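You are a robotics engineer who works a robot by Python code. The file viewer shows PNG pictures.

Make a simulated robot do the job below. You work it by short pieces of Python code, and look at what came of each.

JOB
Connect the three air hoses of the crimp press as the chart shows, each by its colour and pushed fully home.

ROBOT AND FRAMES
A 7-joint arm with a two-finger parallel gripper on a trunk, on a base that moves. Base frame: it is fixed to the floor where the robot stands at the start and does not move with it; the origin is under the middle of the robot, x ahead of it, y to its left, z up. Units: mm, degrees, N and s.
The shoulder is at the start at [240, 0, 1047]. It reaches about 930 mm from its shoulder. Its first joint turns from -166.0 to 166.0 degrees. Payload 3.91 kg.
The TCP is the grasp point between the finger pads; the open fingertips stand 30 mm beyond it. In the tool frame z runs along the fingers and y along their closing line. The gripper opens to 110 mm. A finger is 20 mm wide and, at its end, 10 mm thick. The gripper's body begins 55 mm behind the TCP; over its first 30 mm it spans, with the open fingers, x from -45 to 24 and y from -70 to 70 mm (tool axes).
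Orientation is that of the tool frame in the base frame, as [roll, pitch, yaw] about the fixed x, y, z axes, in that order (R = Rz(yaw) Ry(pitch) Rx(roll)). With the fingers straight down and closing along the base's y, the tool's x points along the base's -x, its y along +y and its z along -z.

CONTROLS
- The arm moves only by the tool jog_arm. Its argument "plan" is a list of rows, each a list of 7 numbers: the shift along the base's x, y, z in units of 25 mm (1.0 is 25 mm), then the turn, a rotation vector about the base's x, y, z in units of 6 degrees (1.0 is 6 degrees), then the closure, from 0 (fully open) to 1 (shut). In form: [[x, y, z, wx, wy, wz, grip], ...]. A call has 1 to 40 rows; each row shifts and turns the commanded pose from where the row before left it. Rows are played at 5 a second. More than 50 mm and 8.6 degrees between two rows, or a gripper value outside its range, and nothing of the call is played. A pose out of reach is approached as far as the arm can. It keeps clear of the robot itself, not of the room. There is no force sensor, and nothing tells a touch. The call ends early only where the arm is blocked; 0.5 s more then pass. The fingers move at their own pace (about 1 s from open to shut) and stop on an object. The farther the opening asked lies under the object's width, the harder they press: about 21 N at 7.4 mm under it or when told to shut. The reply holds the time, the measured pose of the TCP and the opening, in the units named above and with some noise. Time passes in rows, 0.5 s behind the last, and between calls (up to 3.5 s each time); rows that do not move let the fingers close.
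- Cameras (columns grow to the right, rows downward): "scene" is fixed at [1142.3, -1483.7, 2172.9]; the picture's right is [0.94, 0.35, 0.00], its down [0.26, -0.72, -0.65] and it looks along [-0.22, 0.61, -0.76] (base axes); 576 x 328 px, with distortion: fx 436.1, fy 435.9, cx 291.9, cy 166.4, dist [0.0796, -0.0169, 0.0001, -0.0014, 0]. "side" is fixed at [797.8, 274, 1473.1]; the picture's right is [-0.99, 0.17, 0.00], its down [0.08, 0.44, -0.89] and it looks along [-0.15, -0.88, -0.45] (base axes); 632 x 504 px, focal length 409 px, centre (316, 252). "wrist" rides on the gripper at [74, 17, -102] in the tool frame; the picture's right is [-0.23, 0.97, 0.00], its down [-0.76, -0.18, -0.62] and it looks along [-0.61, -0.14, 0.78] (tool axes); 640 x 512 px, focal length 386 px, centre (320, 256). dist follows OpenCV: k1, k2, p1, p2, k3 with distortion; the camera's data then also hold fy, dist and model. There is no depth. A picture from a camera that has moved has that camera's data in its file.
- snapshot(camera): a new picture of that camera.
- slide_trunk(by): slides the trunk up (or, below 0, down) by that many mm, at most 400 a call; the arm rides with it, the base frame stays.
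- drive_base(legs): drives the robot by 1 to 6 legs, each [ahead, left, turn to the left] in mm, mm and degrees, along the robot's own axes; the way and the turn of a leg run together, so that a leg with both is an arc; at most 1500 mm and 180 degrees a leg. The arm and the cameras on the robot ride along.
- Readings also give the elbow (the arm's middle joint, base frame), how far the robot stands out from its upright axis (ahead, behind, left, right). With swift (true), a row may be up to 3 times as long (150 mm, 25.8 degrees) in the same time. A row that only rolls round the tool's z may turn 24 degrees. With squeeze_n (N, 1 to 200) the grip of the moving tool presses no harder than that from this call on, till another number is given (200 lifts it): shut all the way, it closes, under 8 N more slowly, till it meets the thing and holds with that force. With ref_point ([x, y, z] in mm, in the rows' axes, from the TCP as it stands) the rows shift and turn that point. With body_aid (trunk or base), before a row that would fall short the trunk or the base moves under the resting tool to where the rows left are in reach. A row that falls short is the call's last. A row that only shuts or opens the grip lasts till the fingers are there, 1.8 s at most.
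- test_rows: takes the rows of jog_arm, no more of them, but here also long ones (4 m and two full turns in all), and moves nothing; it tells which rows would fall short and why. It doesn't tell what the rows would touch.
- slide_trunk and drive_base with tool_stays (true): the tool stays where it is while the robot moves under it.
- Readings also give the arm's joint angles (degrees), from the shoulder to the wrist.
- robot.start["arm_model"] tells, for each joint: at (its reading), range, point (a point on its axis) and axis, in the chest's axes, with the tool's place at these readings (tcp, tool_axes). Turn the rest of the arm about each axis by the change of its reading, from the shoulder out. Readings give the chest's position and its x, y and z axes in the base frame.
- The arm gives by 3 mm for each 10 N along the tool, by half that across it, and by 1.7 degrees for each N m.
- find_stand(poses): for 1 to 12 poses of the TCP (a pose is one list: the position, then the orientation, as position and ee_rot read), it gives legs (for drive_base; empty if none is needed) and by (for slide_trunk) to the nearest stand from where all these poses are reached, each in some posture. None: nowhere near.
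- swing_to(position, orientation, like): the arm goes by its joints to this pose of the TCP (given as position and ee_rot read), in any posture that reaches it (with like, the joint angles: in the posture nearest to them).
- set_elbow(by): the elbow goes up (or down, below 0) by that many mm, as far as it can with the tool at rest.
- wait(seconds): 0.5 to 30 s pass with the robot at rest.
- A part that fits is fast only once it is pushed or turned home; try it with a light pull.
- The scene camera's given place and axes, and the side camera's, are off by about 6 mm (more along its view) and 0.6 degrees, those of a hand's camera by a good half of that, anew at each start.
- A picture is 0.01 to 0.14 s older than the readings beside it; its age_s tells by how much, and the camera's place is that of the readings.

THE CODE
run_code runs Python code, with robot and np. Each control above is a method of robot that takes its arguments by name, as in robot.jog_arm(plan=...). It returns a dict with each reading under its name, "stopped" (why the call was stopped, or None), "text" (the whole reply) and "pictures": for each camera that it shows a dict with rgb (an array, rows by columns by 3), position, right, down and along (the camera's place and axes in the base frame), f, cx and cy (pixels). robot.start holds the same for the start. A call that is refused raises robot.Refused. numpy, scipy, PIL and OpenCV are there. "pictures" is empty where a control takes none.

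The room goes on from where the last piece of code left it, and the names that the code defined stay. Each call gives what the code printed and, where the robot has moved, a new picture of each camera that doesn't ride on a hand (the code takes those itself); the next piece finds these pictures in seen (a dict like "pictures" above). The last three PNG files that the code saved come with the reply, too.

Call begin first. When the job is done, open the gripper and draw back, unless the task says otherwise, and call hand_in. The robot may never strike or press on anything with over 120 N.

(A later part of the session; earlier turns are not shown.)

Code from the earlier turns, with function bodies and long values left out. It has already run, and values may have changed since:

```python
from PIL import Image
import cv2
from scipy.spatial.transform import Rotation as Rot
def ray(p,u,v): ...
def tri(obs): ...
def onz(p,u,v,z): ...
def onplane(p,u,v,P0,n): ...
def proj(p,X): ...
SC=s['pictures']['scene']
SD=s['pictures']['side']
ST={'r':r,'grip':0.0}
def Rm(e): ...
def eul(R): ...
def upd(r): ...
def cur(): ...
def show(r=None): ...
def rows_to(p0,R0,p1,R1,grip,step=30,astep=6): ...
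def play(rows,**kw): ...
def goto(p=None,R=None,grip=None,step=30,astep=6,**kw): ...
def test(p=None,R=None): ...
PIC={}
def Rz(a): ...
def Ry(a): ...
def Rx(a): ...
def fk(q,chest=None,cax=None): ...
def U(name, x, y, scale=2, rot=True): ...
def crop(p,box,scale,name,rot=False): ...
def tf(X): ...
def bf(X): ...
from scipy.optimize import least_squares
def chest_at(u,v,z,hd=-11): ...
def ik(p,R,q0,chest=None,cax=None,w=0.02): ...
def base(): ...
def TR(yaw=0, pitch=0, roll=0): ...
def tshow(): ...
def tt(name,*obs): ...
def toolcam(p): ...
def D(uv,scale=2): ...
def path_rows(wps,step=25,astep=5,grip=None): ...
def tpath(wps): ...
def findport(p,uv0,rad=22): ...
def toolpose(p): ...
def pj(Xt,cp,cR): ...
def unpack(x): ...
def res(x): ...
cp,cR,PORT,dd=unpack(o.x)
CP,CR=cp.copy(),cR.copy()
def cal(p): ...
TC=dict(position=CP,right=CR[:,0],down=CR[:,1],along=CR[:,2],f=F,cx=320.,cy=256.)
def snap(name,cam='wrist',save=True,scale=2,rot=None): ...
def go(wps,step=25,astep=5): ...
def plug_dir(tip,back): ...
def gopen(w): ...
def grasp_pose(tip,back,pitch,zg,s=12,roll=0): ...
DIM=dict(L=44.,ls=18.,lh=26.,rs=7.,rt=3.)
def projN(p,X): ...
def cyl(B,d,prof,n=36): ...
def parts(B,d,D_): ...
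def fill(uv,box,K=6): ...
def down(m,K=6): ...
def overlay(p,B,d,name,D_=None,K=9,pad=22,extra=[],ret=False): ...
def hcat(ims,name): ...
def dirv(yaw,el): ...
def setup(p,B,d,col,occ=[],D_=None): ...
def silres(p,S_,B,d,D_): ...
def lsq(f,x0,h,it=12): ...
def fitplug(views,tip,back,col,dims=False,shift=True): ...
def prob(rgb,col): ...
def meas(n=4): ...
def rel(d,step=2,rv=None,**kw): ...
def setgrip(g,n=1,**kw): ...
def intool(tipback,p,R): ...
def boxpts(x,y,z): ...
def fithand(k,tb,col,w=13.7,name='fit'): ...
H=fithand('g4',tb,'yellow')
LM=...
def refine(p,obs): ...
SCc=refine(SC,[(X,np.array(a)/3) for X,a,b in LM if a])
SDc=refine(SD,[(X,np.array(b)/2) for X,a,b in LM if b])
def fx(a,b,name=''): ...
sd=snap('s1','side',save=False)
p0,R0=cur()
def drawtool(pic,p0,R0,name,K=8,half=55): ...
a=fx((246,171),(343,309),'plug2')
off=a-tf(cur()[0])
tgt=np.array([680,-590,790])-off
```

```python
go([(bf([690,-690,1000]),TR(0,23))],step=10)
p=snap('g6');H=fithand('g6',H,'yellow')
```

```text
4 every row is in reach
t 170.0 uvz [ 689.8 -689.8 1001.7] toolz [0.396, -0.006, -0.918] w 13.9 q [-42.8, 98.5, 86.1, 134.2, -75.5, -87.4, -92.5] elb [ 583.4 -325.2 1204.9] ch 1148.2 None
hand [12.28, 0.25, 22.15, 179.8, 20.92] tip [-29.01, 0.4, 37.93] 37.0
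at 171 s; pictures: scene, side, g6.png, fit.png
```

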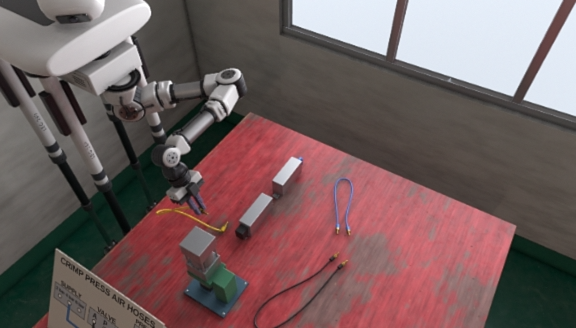

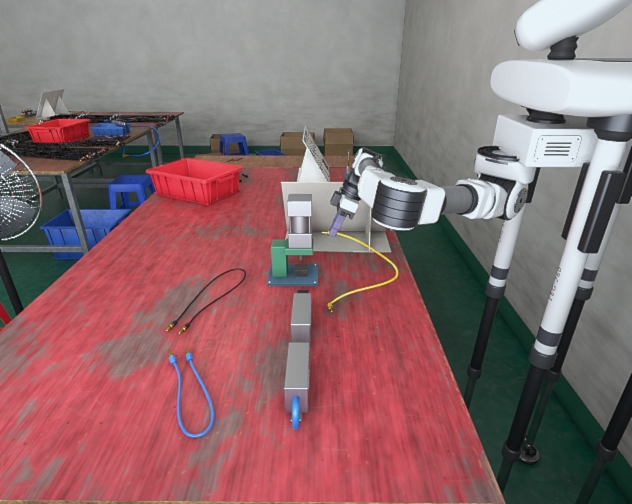

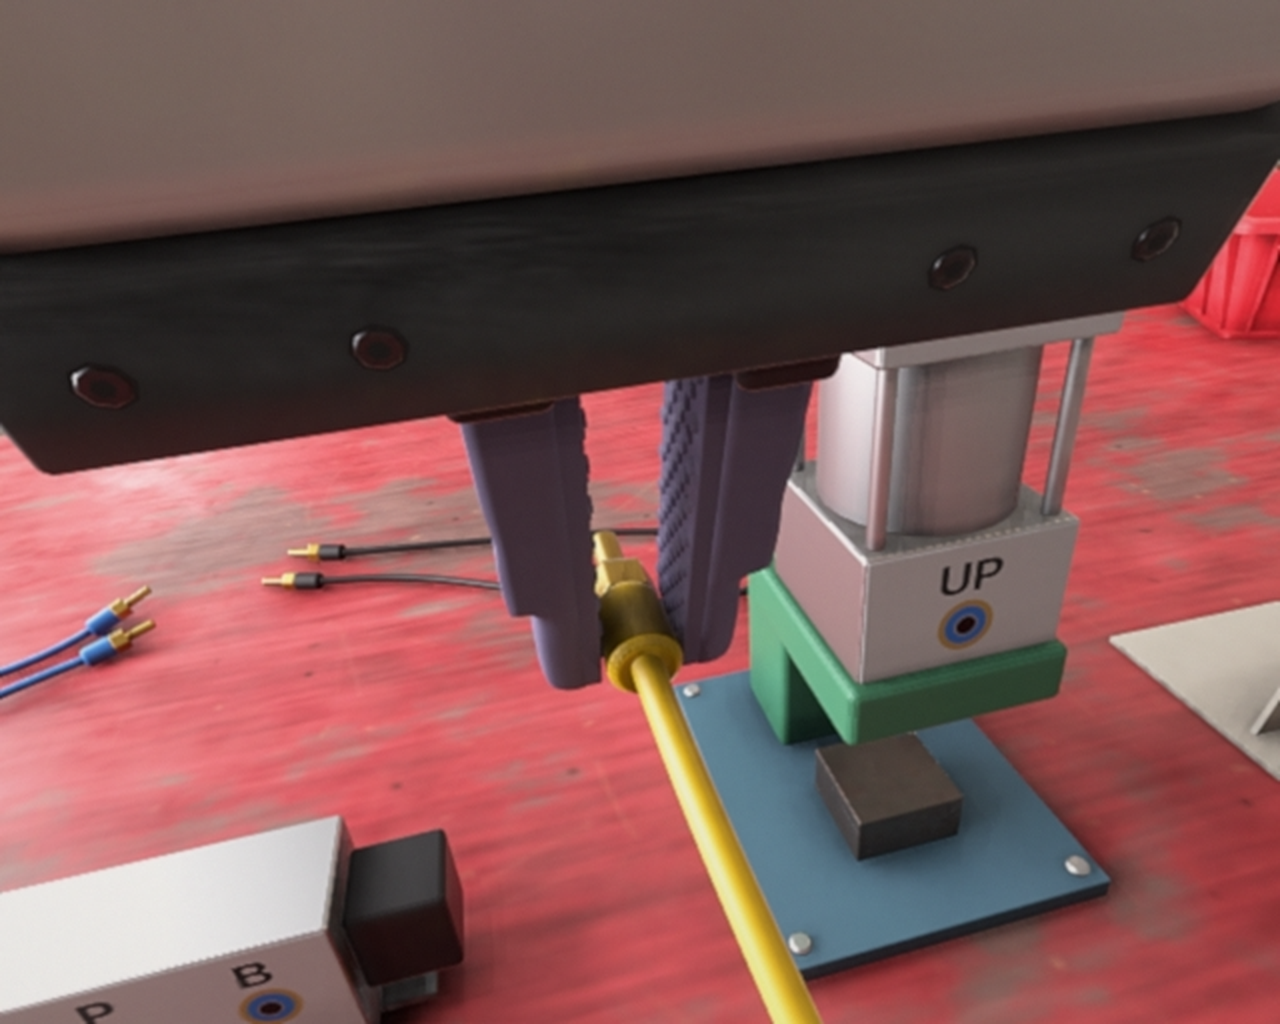

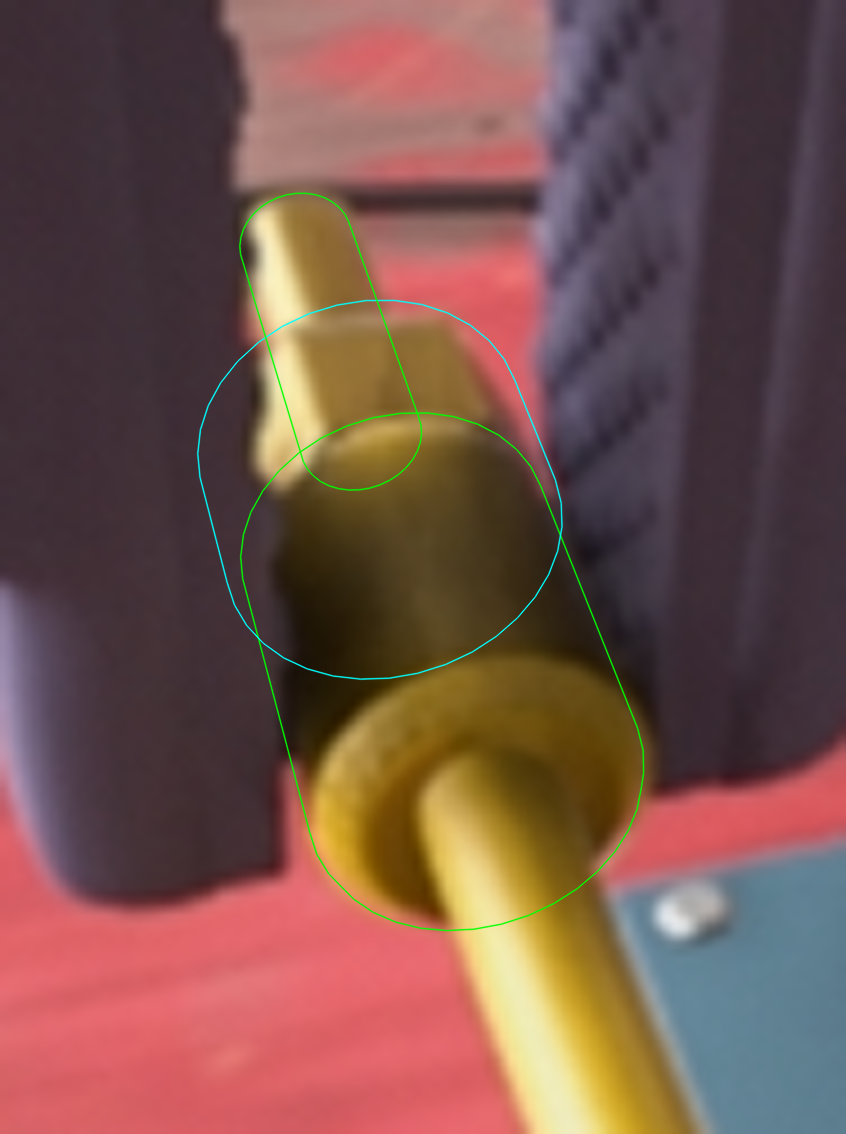

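```python
AXI=dirv(0.67,0)   # insertion direction, table frame
LAT=np.array([-AXI[1],AXI[0],0]);UPV=np.array([0,0,1.])
def ins_pose(port,H,back,extra=0,off=(0,0)):
    d,yaw,el=plug_dir(*H);R=TR(0.67,el+extra)
    tipw=PORT[port]-AXI*back+LAT*off[0]+UPV*off[1]
    return bf(tipw)-R@H[0],R
def circ(C,r,n=48):
    t=np.linspace(0,2*np.pi,n,endpoint=False);return bf(C)+r*(np.outer(np.cos(t),bf(LAT))+np.outer(np.sin(t),UPV))
def ringfit(k,port,H,w=13.7,name='fit',pose=None):
    p=dict(PIC[k]);t,R=pose or (p['tcp'],p['R']);Rc=R@CR
    p.update(position=t+R@CP,right=Rc[:,0],down=Rc[:,1],along=Rc[:,2])
    C0=PORT[port];c=proj(p,bf(C0)).astype(int);box=(c[0]-32,c[1]-32,c[0]+32,c[1]+32)
    f=p['rgb'][box[1]:box[3],box[0]:box[2]].astype(np.float32);I=(f[...,2]-f[...,0])/(f.sum(2)+30)
    d=(H[0]-H[1])/np.linalg.norm(H[0]-H[1]);occ=list(parts(H[1],d,dict(DIM,rt=3.5,rs=7.5,L=44.8)).values())+[boxpts([-10.5,10.5],[w/2-.3,w/2+10],[-50,30.5]),boxpts([-10.5,10.5],[-w/2+.3,-w/2-10],[-50,30.5])]
    W_=np.ones_like(I)
    for o_ in occ: W_*=1-down(fill(projN(TC,o_),box))
    W_=(W_>0.98)*1.0
    def model(x):
        C=C0+LAT*x[0]+UPV*x[1];ms=[down(fill(projN(p,circ(C,r_)),box)) for r_ in (9.6,7.05,4.2,3.3)]
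        return np.stack([cv2.GaussianBlur(m,(0,0),0.8) for m in ms]+[np.ones_like(I)],-1)
    best=None
    def fres(x,W2):
        A=model(x).reshape(-1,5)*W2.reshape(-1,1);Y=np.stack([I,(f[...,1]-f[...,2])/(f.sum(2)+30),0.3*np.log(f.sum(2)+30)],-1).reshape(-1,3)*W2.reshape(-1,1)
        return (A@np.linalg.lstsq(A,Y,rcond=None)[0]-Y).ravel()
    W2=W_*down(fill(projN(p,circ(C0,12.5)),box))
    for a in np.arange(-3,3.1,1):
        for b in np.arange(-3,3.1,1):
            r_=fres([a,b],W2);cst=r_@r_
            if best is None or cst<best[0]: best=(cst,a,b)
    W2=W_*down(fill(projN(p,circ(C0+LAT*best[1]+UPV*best[2],11.5)),box))
    x,cst=lsq(lambda x:fres(x,W2),best[1:],[.15,.15])
    C=C0+LAT*x[0]+UPV*x[1];tip=tf(t+R@H[0]);e=C-tip;dw=tf(R@d)
    print('port seen off',np.round(x,2).tolist(),'| port-tip: ahead %.2f left %.2f up %.2f'%(e@AXI,e@LAT,e[2]),'| plug yaw %.1f el %.1f'%plug_dir(dw,[0,0,0])[1:],'cost %.2f'%cst)
    if name: overlay(p,t+R@H[1],R@d,name,extra=[circ(C,7.05),circ(C,3.3),circ(C,9.6)],K=8,pad=12)
    return np.array([e@AXI,e@LAT,e[2]])
def look(k,port,H,n=4,name='fit'):
    pose=meas(n);snap(k,save=False);return ringfit(k,port,H,name=name,pose=pose)
H=[np.array([-28.95,0.5,38.15]),np.array([12.25,0.15,22.1])]
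pp,R=ins_pose('UP',H,45,1.0)
go([(pp+[0,0,20],R),(pp,R)],step=10)
meas();pp,R=ins_pose('UP',H,20,1.0,off=(3,-3));goto(pp,R,step=5)
e=look('h1','UP',H)
Image.fromarray(PIC['h1']['rgb']).rotate(180).resize((1280,1024),Image.LANCZOS).save('h1.png')
```

```text
4 every row is in reach
t 176.2 uvz [ 677.4 -812.5  924. ] toolz [0.376, 0.012, -0.927] w 13.9 q [-19.2, 93.6, 97.1, 123.0, -67.9, -88.3, -106.2] elb [ 646.8 -459.5 1164.6] ch 1146.0 None
port seen off [-0.41, 0.64] | port-tip: ahead 19.47 left -3.73 up 3.22 | plug yaw 1.2 el 1.0 cost 1.47
at 181 s; pictures: scene, side, fit.png, h1.png
```

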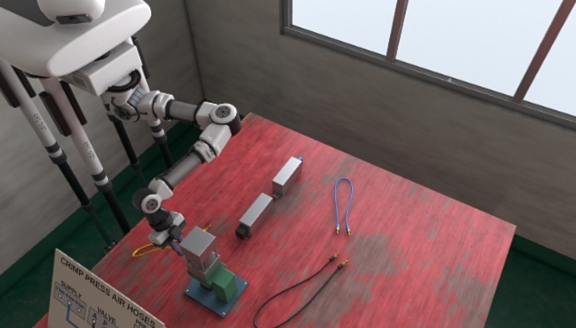

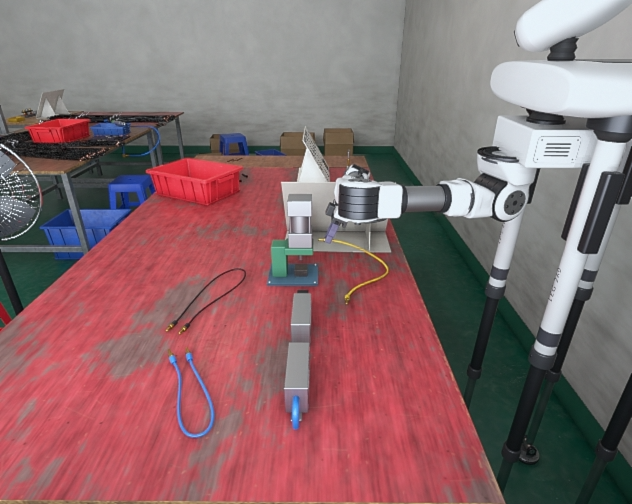

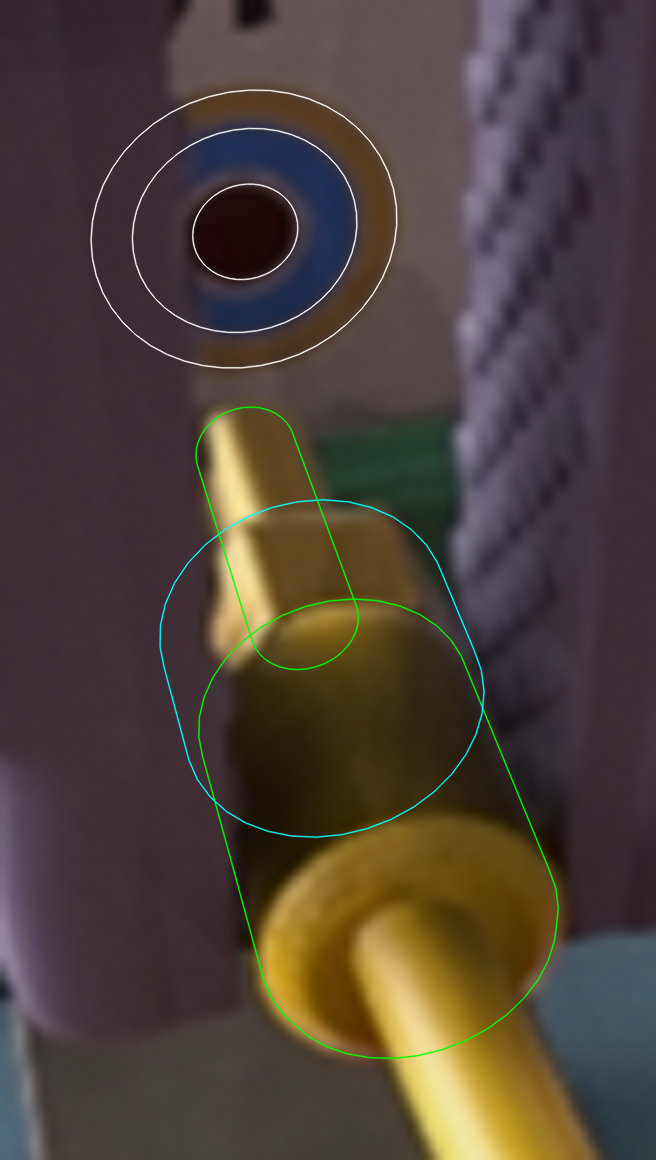

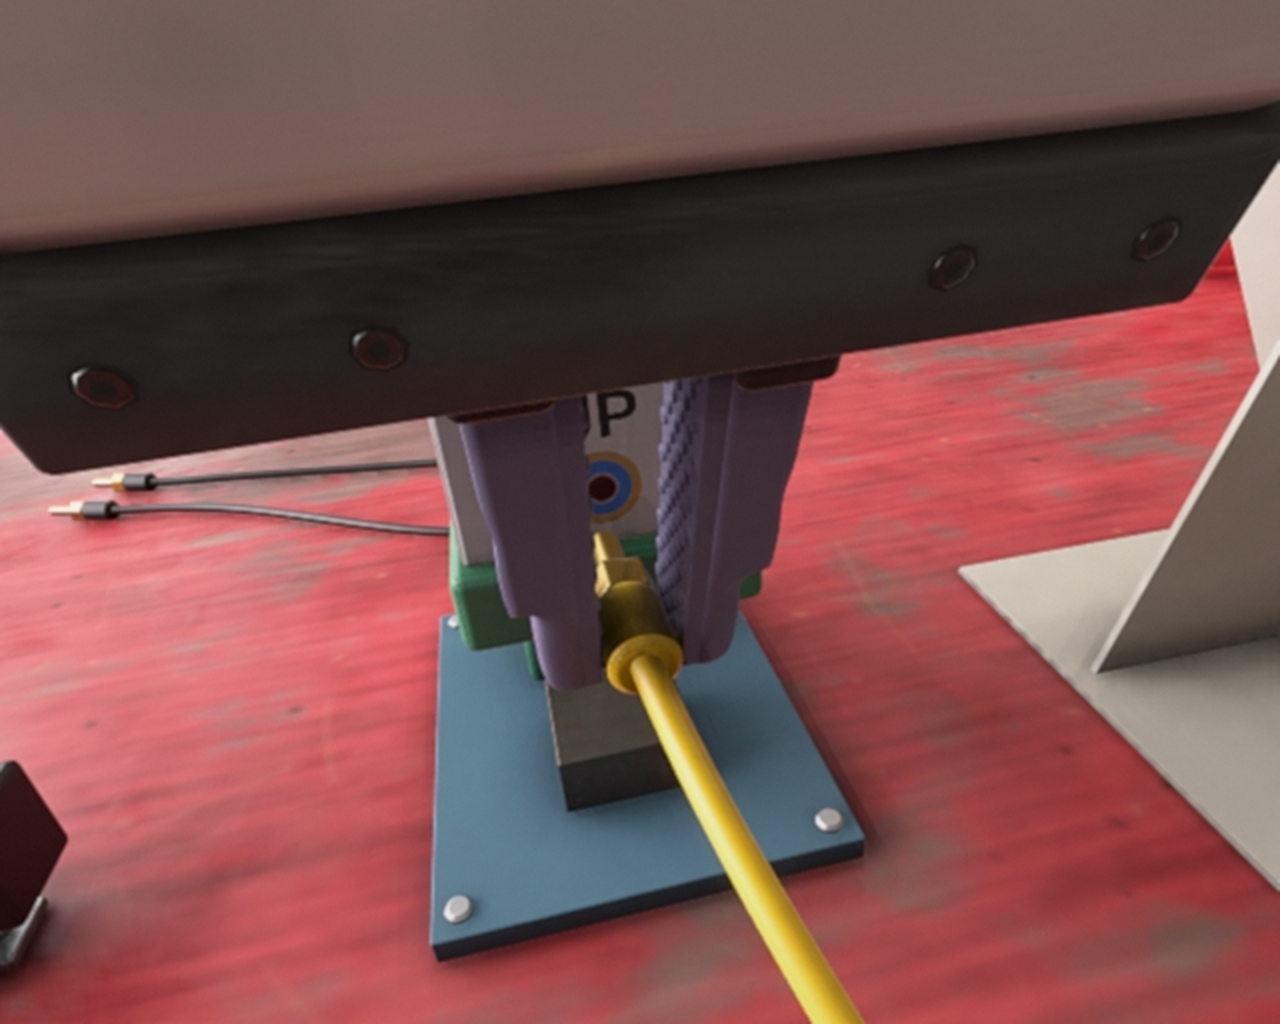

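```python
def mv(a,l=0,u=0,step=2): return rel(AXI*a+LAT*l+UPV*u,step=step)
mv(e[0]-5,e[1],e[2],step=3)
e=look('h2','UP',H)
```

```text
port seen off [-0.64, 0.32] | port-tip: ahead 5.08 left -0.34 up -0.10 | plug yaw 1.2 el 1.0 cost 0.99
at 184 s; pictures: scene, side, fit.png
```

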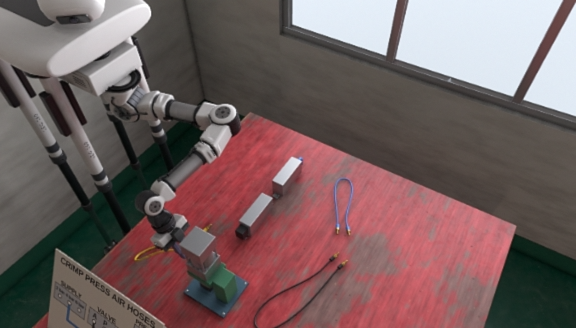

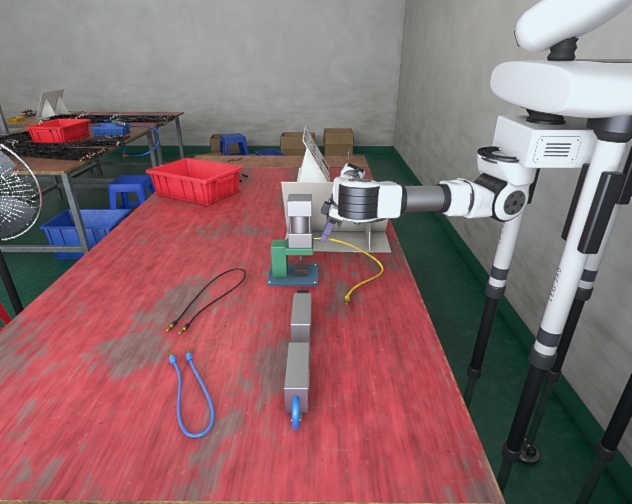

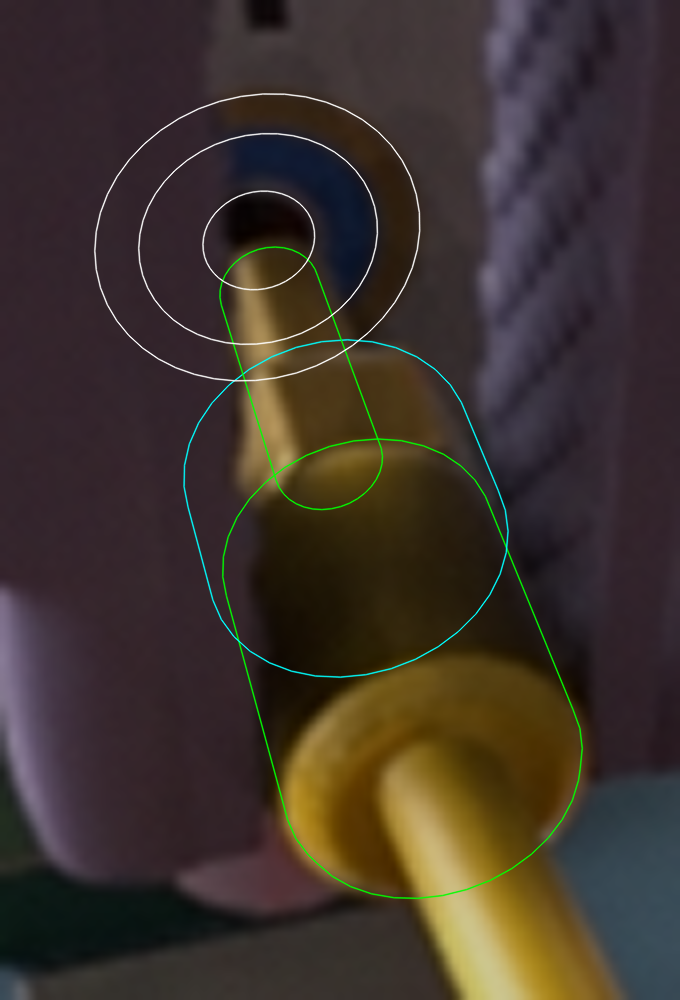

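```python
def radfit(k,port):
    p=PIC[k];C0=PORT[port];c=proj(p,bf(C0)).astype(int);box=(c[0]-28,c[1]-28,c[0]+28,c[1]+28)
    f=p['rgb'][box[1]:box[3],box[0]:box[2]].astype(np.float32);S=f.sum(2)+30
    Y0=np.stack([(f[...,2]-f[...,0])/S,(f[...,1]-f[...,2])/S,0.3*np.log(S)],-1).reshape(-1,3);W2=down(fill(projN(p,circ(C0,11.8)),box)).reshape(-1,1)
    def fr(x):
        C=C0+LAT*x[0]+UPV*x[1];A=np.stack([cv2.GaussianBlur(down(fill(projN(p,circ(C,r_)),box)),(0,0),0.8) for r_ in x[2:]]+[np.ones_like(S)],-1).reshape(-1,5)*W2
        return (A@np.linalg.lstsq(A,Y0*W2,rcond=None)[0]-Y0*W2).ravel()
    x,c=lsq(fr,[0,0,9.6,7.05,4.2,3.3],[.15]*6);print(k,port,np.round(x,2).tolist());return x[2:]
RAD=np.mean([radfit(*a) for a in [('e1','A'),('e1','P'),('e1','B'),('e4','4'),('e4','2'),('d3','P'),('g6','UP')]],0);print(np.round(RAD,2).tolist())
```

```text
e1 A [-0.19, -0.03, 9.93, 7.35, 4.53, 3.19]
e1 P [0.02, -0.11, 9.99, 7.37, 4.55, 3.13]
e1 B [0.08, -0.19, 10.01, 7.37, 4.52, 3.18]
e4 4 [-0.07, -0.35, 9.98, 7.43, 4.55, 3.22]
e4 2 [-0.07, -0.39, 9.93, 7.39, 4.58, 3.37]
d3 P [-0.75, -0.61, 10.06, 7.37, 4.61, 3.08]
g6 UP [0.22, 0.45, 10.06, 7.33, 4.63, 2.93]
[9.99, 7.37, 4.57, 3.16]
at 184 s; pictures: none, as the robot has not moved
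```

```python
RAD=(10.0,7.38,4.56,3.15)
def ringfit(k,port,H,w=13.7,name='fit',pose=None):
    p=dict(PIC[k]);t,R=pose or (p['tcp'],p['R']);Rc=R@CR
    p.update(position=t+R@CP,right=Rc[:,0],down=Rc[:,1],along=Rc[:,2])
    C0=PORT[port];c=proj(p,bf(C0)).astype(int);box=(c[0]-36,c[1]-36,c[0]+36,c[1]+36)
    f=p['rgb'][box[1]:box[3],box[0]:box[2]].astype(np.float32);S=f.sum(2)+30
    Y0=np.stack([(f[...,2]-f[...,0])/S,(f[...,1]-f[...,2])/S,0.3*np.log(S)],-1).reshape(-1,3)
    d=(H[0]-H[1])/np.linalg.norm(H[0]-H[1]);occ=list(parts(H[1],d,dict(DIM,rt=3.5,rs=7.5,L=44.8)).values())+[boxpts([-10.5,10.5],[w/2-.3,w/2+10],[-50,30.5]),boxpts([-10.5,10.5],[-w/2+.3,-w/2-10],[-50,30.5])]
    W_=np.ones_like(S)
    for o_ in occ: W_*=1-down(fill(projN(TC,o_),box))
    W_=(W_>0.98)*1.0;best=None
    def fres(x,W2):
        C=C0+LAT*x[0]+UPV*x[1];W2=W2.reshape(-1,1)
        A=np.stack([cv2.GaussianBlur(down(fill(projN(p,circ(C,r_)),box)),(0,0),0.8) for r_ in RAD]+[np.ones_like(S)],-1).reshape(-1,5)*W2
        return (A@np.linalg.lstsq(A,Y0*W2,rcond=None)[0]-Y0*W2).ravel()
    W2=W_*down(fill(projN(p,circ(C0,12.5)),box))
    for a in np.arange(-3,3.1,1):
        for b in np.arange(-3,3.1,1):
            r_=fres([a,b],W2);cst=r_@r_
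            if best is None or cst<best[0]: best=(cst,a,b)
    W2=W_*down(fill(projN(p,circ(C0+LAT*best[1]+UPV*best[2],11.8)),box))
    x,cst=lsq(lambda x:fres(x,W2),best[1:],[.15,.15])
    C=C0+LAT*x[0]+UPV*x[1];tip=tf(t+R@H[0]);e=C-tip;dw=tf(R@d)
    print('port seen off',np.round(x,2).tolist(),'| port-tip: ahead %.2f left %.2f up %.2f'%(e@AXI,e@LAT,e[2]),'| plug yaw %.1f el %.1f'%plug_dir(dw,[0,0,0])[1:],'cost %.2f'%cst)
    if name: overlay(p,t+R@H[1],R@d,name,extra=[circ(C,RAD[1]),circ(C,RAD[3]),circ(C,RAD[0])],K=8,pad=12)
    return np.array([e@AXI,e@LAT,e[2]])
e=look('h3','UP',H,name=None)
mv(0,e[1],e[2])
FEED={}
def feed_start(port,H):
    t,R=meas(5);FEED.update(port=port,H=H,tip=tf(t+R@H[0]),R=R,cmd=0.,ims=[])
def handcrop(k,K=5,box=(290,160,350,280)):
    return np.ascontiguousarray(np.rot90(cv2.resize(np.clip(PIC[k]['rgb'][box[1]:box[3],box[0]:box[2]]*1.3,0,255).astype(np.uint8),None,fx=K,fy=K,interpolation=cv2.INTER_CUBIC),2))
def feed(a,n=4,step=1.5):
    mv(a,step=step);FEED['cmd']+=a;t,R=meas(n);tip=tf(t+R@FEED['H'][0]);dd=tip-FEED['tip'];rv=tf(Rot.from_matrix(R@FEED['R'].T).as_rotvec(degrees=True))
    depth=(tip-PORT[FEED['port']])@AXI;lag=FEED['cmd']-dd@AXI
    print('cmd %.1f depth %.1f lag %.1f left %.1f up %.1f rot'%(FEED['cmd'],depth,lag,dd@LAT,dd[2]),np.round(rv,2).tolist(),'w',ST['r']['width'])
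    snap('tmp',save=False);FEED['ims'].append(handcrop('tmp'));hcat(FEED['ims'][-5:],'feed');return depth,lag
feed_start('UP',H)
for a in (4,2,2,2,2):
    dp,lag=feed(a)
    if lag>1.8: break
```

```text
port seen off [-0.26, 0.19] | port-tip: ahead 5.10 left 0.02 up -0.23 | plug yaw 1.2 el 1.0 cost 0.72
cmd 4.0 depth -0.7 lag -0.5 left 0.8 up -0.8 rot [-0.0, 0.0, 0.0] w 13.9
cmd 6.0 depth 0.9 lag -0.1 left -0.3 up -0.7 rot [-0.0, 0.0, 0.0] w 13.9
cmd 8.0 depth 3.2 lag -0.3 left 0.8 up -1.1 rot [-0.0, 0.0, 0.0] w 13.9
cmd 10.0 depth 4.8 lag 0.1 left 1.0 up -1.2 rot [0.16, -0.1, -0.23] w 13.9
cmd 12.0 depth 6.2 lag 0.7 left -0.7 up -1.8 rot [0.09, 0.2, -0.36] w 13.9
at 199 s; pictures: scene, side, feed.png
```

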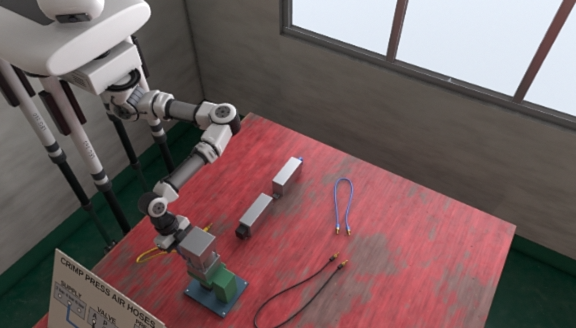

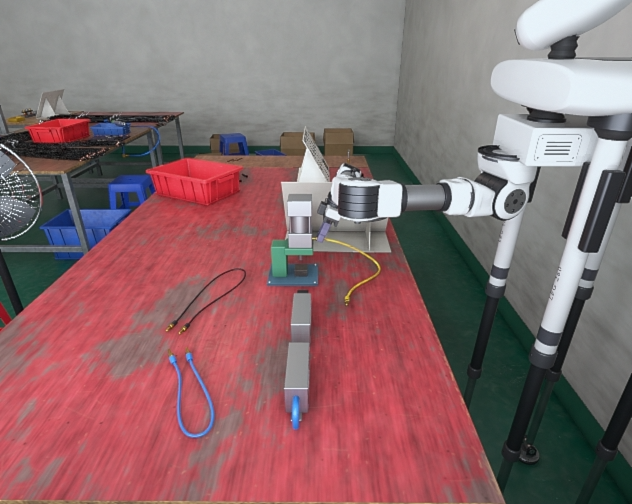

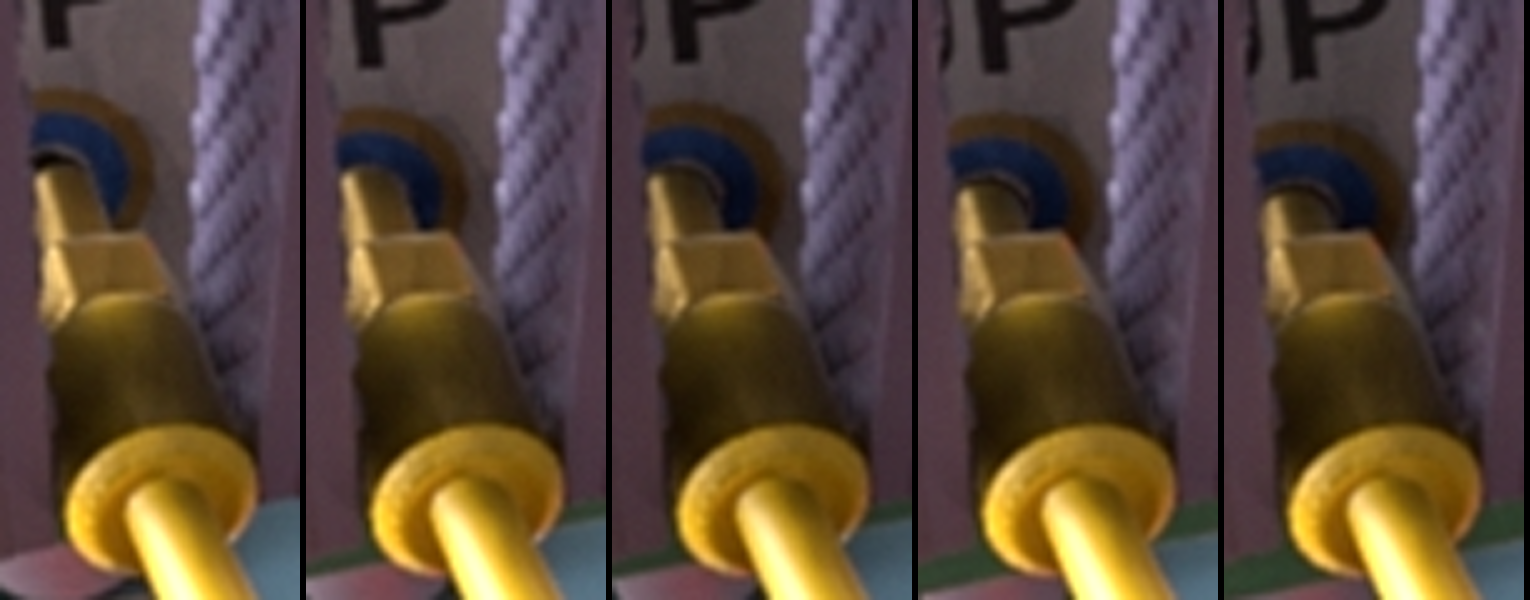

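```python
for a in (3,3,2,2,2):
    dp,lag=feed(a)
    if lag>3: break
```

```text
cmd 15.0 depth 8.3 lag 1.6 left 0.1 up -1.3 rot [0.18, 0.4, -0.22] w 13.9
cmd 18.0 depth 11.7 lag 1.2 left 0.1 up -1.6 rot [0.18, 0.43, -0.25] w 13.9
cmd 20.0 depth 11.8 lag 3.1 left 0.0 up -1.7 rot [0.18, 0.4, -0.32] w 13.9
at 206 s; pictures: scene, side, feed.png
```

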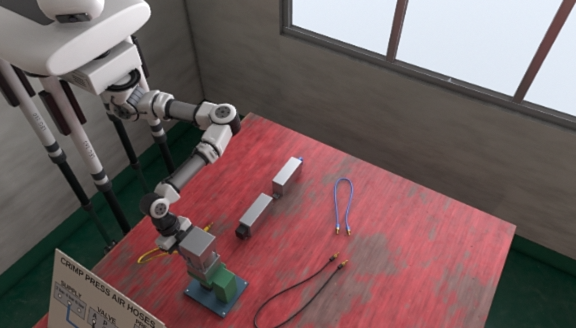

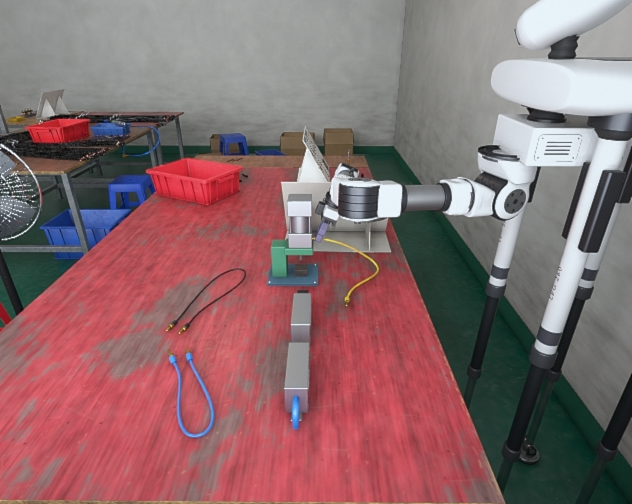

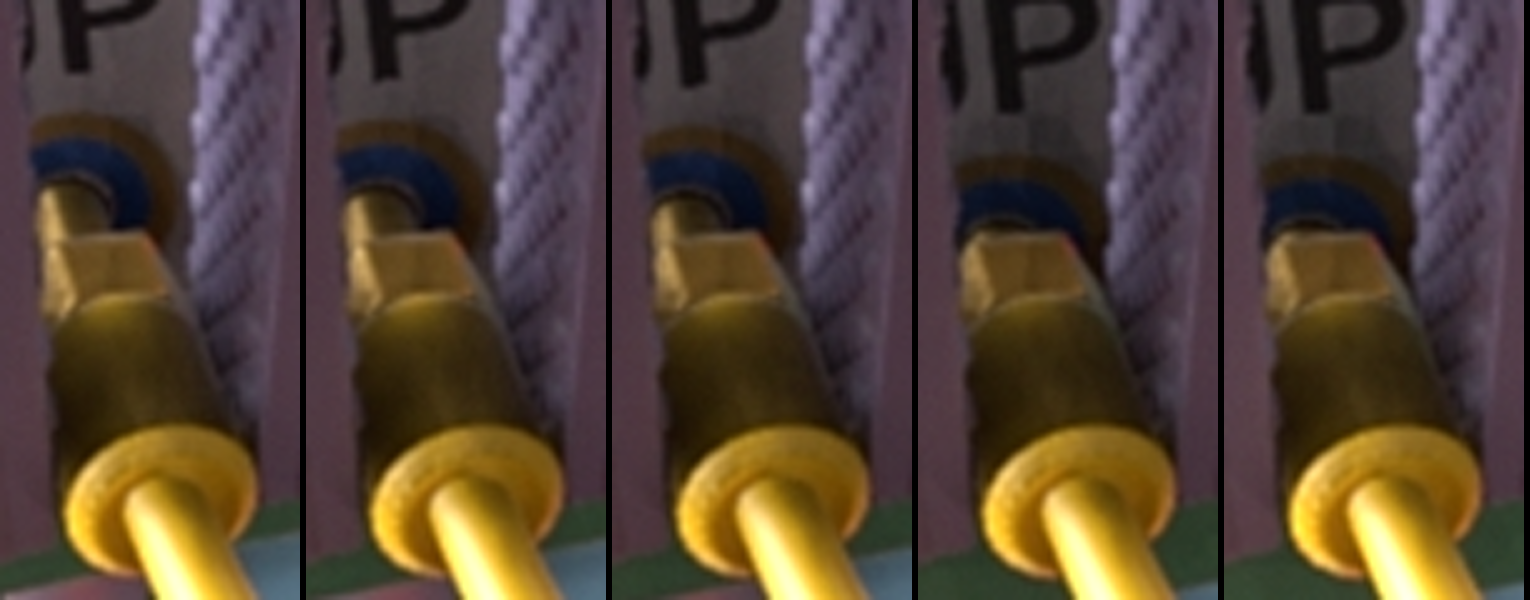

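```python
for a in (1.5,1.5,1.5):
    dp,lag=feed(a)
    if lag>6: break
```

```text
cmd 21.5 depth 11.9 lag 4.5 left 0.7 up -0.6 rot [0.25, 0.5, -0.22] w 13.9
cmd 23.0 depth 11.7 lag 6.2 left 0.4 up 0.6 rot [0.11, 0.8, -0.35] w 13.9
at 210 s; pictures: scene, side, feed.png
```

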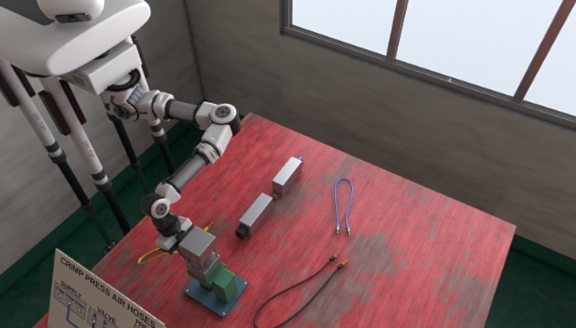

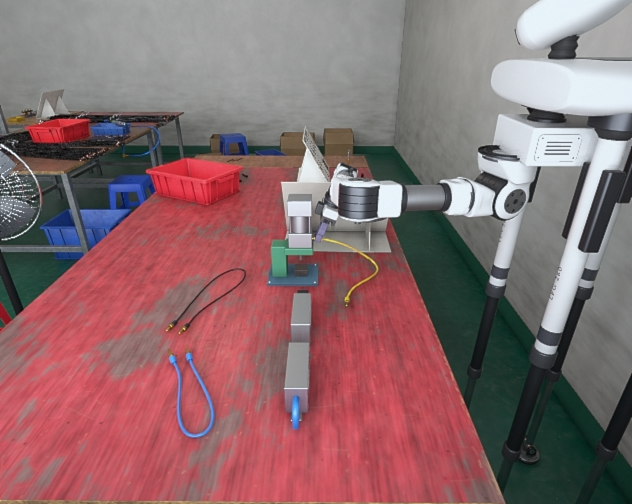

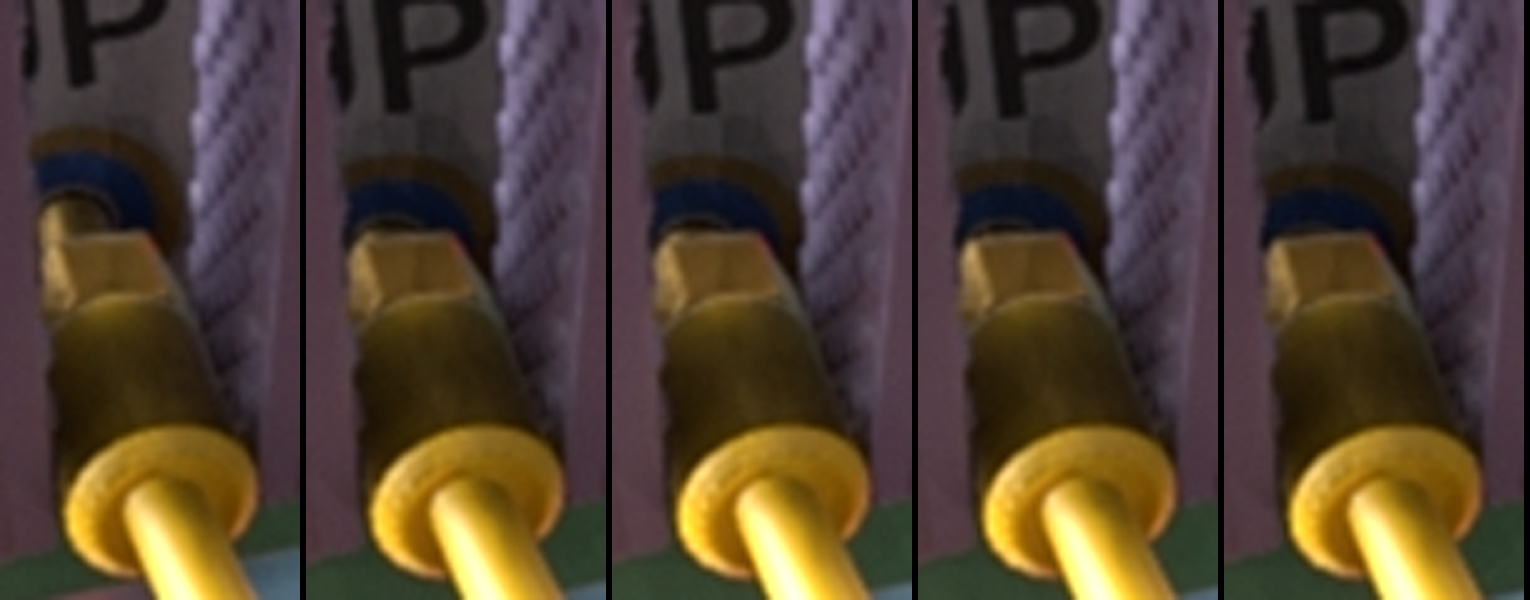

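```python
e=look('h4','UP',H,name='fit1')
for a in (-3,-3):
    dp,lag=feed(a)
e=look('h5','UP',H,name='fit2')
for a in (-1.5,-1.5):
    dp,lag=feed(a)
```

```text
port seen off [-0.41, 0.85] | port-tip: ahead -11.72 left -0.50 up -0.20 | plug yaw 0.9 el 0.2 cost 0.67
cmd 20.0 depth 11.7 lag 3.1 left 0.5 up 0.6 rot [0.18, 0.35, -0.25] w 13.9
cmd 17.0 depth 13.9 lag -2.0 left -0.6 up -1.6 rot [-0.07, -0.0, -0.33] w 13.9
port seen off [-1.12, -0.12] | port-tip: ahead -13.86 left -0.24 up 1.06 | plug yaw 0.9 el 1.0 cost 0.73
cmd 15.5 depth 13.8 lag -3.4 left -0.7 up -1.5 rot [0.0, -0.25, -0.25] w 13.9
cmd 14.0 depth 10.3 lag -1.4 left -0.2 up -0.2 rot [0.0, -0.3, -0.3] w 13.9
at 222 s; pictures: scene, side, fit1.png, fit2.png, feed.png
```

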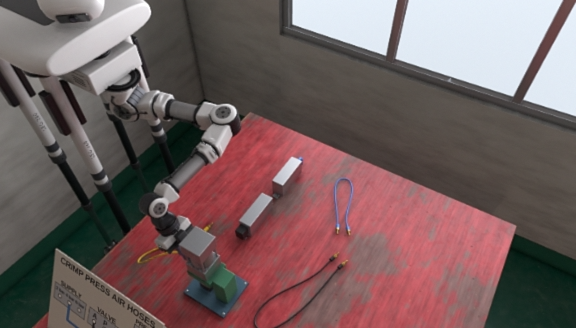

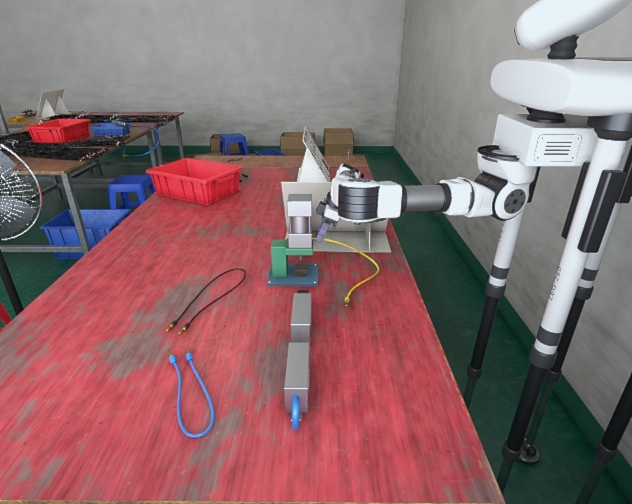

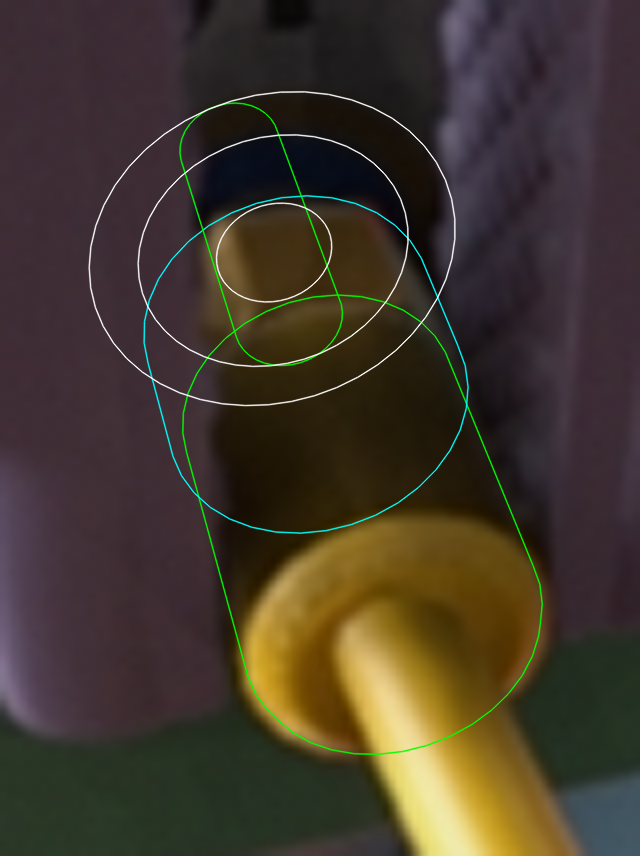

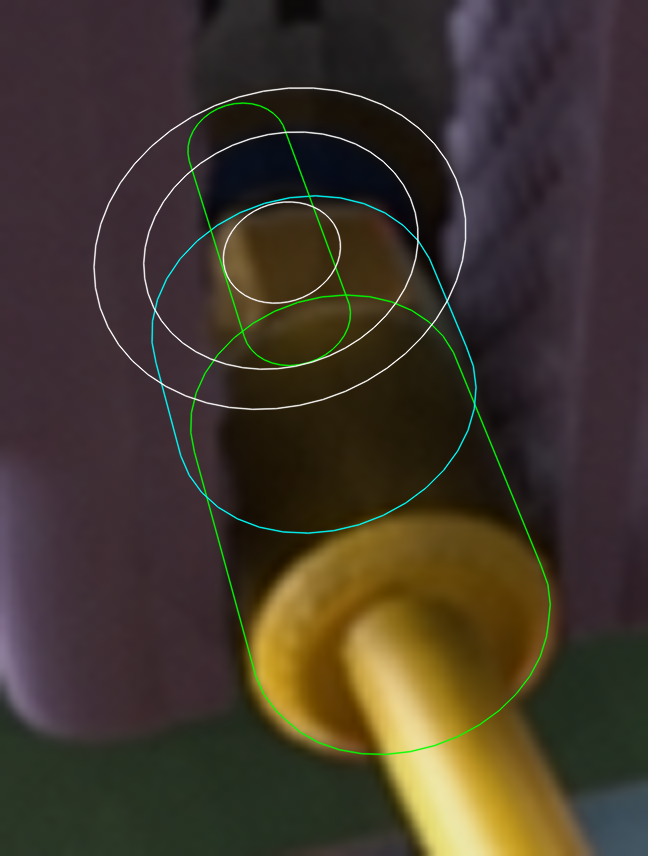

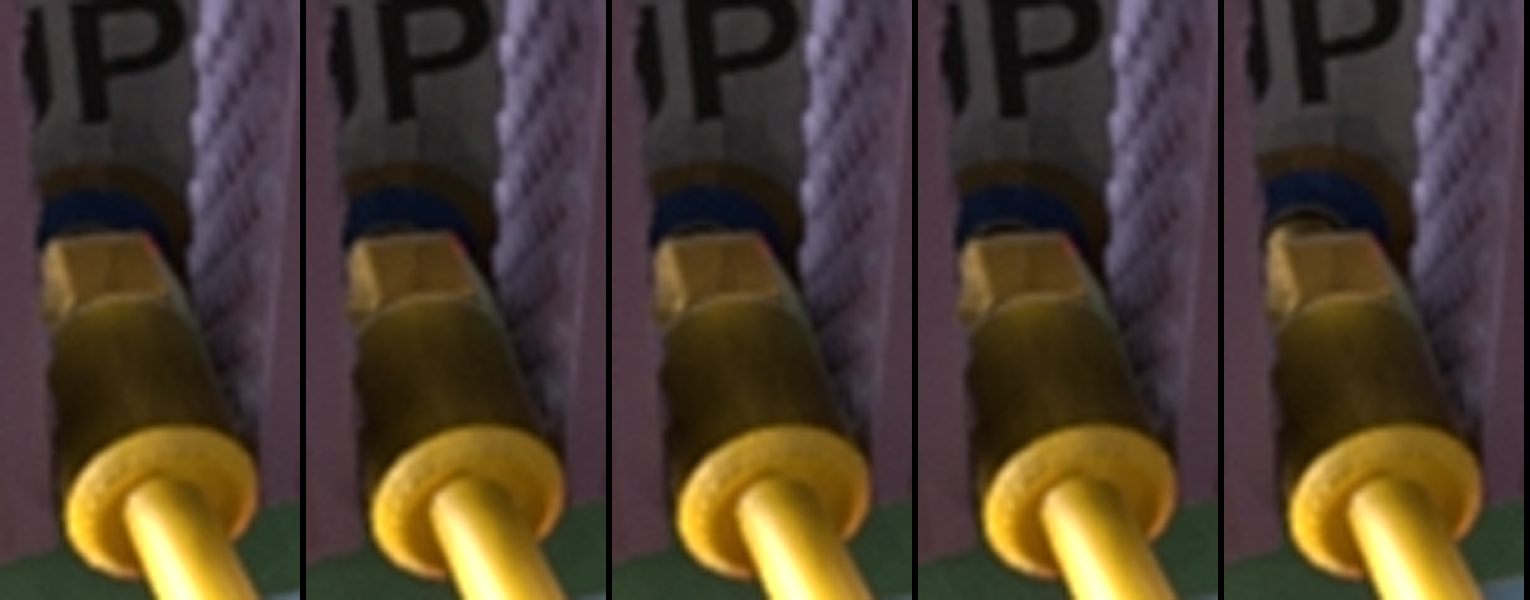

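```python
def pdepth(k,port,H,name=None):
    import io,contextlib
    with contextlib.redirect_stdout(io.StringIO()): e=ringfit(k,port,H,name=name,pose=cur())
    t,R=cur();cam=tf(t+R@CP);C=tf(t+R@H[0])+AXI*e[0]+LAT*e[1]+UPV*e[2];d=tf(R@(H[0]-H[1]));d/=np.linalg.norm(d);tip=tf(t+R@H[0])
    rd=(C-cam)/np.linalg.norm(C-cam);x=np.linalg.lstsq(np.c_[rd,d],tip-cam,rcond=None)[0]
    return x[1],(cam+rd*x[0]-(tip-d*x[1]))@LAT
def feed(a,n=2,step=1.5,l=0,u=0):
    mv(a,l,u,step=step);FEED['cmd']+=a;t,R=meas(n);tip=tf(t+R@FEED['H'][0]);dd=tip-FEED['tip'];rv=tf(Rot.from_matrix(R@FEED['R'].T).as_rotvec(degrees=True))
    depth=(tip-PORT[FEED['port']])@AXI;lag=FEED['cmd']-dd@AXI
    snap('tmp',save=False);FEED['ims'].append(handcrop('tmp'));hcat(FEED['ims'][-5:],'feed');pd=pdepth('tmp',FEED['port'],FEED['H'])
    print('cmd %.1f depth %.1f (pic %.1f, lat %.1f) lag %.1f left %.1f up %.1f rot'%(FEED['cmd'],depth,pd[0],pd[1],lag,dd@LAT,dd[2]),np.round(rv,2).tolist(),'w',ST['r']['width'])
    return depth,lag
feed(0)
for a in (-1.5,-1.5,-1.5):
    dp,lag=feed(a)
```

```text
cmd 14.0 depth 10.3 (pic 9.3, lat -0.4) lag -1.4 left -0.2 up -0.2 rot [0.0, -0.3, -0.3] w 13.9
cmd 12.5 depth 10.6 (pic 8.3, lat -0.3) lag -3.2 left 0.4 up -1.4 rot [0.1, -0.3, -0.26] w 13.9
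cmd 11.0 depth 7.4 (pic 6.7, lat -0.4) lag -1.5 left 0.3 up 0.0 rot [0.09, -0.1, -0.26] w 13.9
cmd 9.5 depth 5.7 (pic 4.3, lat -0.3) lag -1.4 left 0.3 up -0.6 rot [0.09, 0.05, -0.46] w 13.9
at 227 s; pictures: scene, side, feed.png
```

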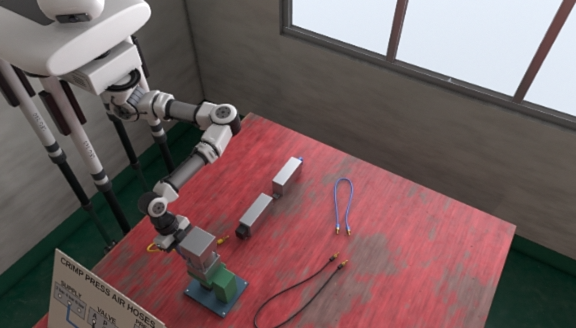

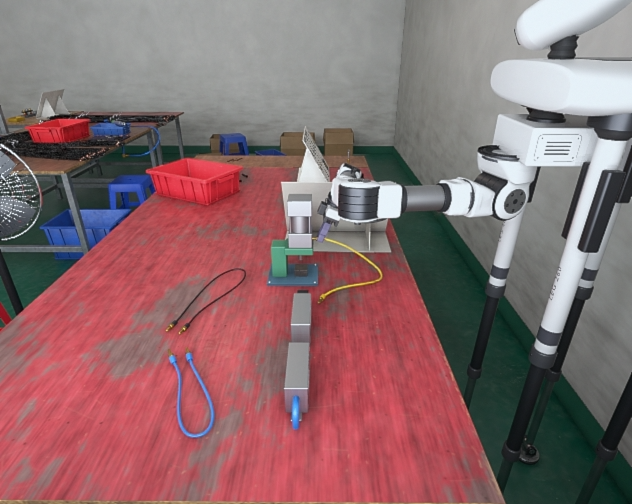

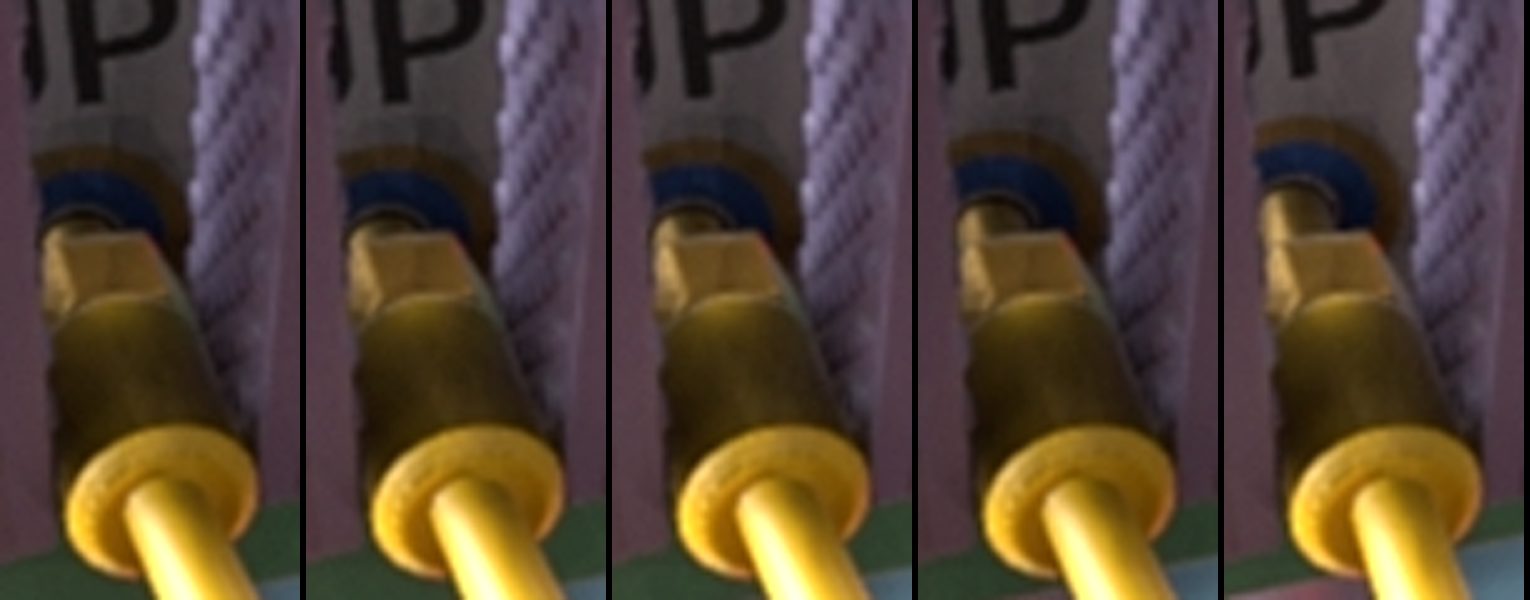

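```python
for a in (4,4,2):
    dp,lag=feed(a)
sd=snap('s1','side',save=False);sd.update(SDc);sc=snap('s2','scene',save=False);sc.update(SCc)
p0,R0=cur();drawtool(sd,p0,R0,'z1',K=10,half=45);drawtool(sc,p0,R0,'z2',K=10,half=45)
```

```text
cmd 13.5 depth 7.6 (pic 5.7, lat -0.2) lag 0.8 left 0.6 up 0.1 rot [0.23, 0.3, -0.26] w 13.9
cmd 17.5 depth 10.8 (pic 9.3, lat -0.3) lag 1.5 left 0.6 up -0.6 rot [0.18, 0.3, -0.22] w 13.9
cmd 19.5 depth 11.9 (pic 10.8, lat -0.4) lag 2.5 left 0.4 up -1.4 rot [0.18, 0.4, -0.32] w 13.9
at 231 s; pictures: scene, side, feed.png, z1.png, z2.png
```

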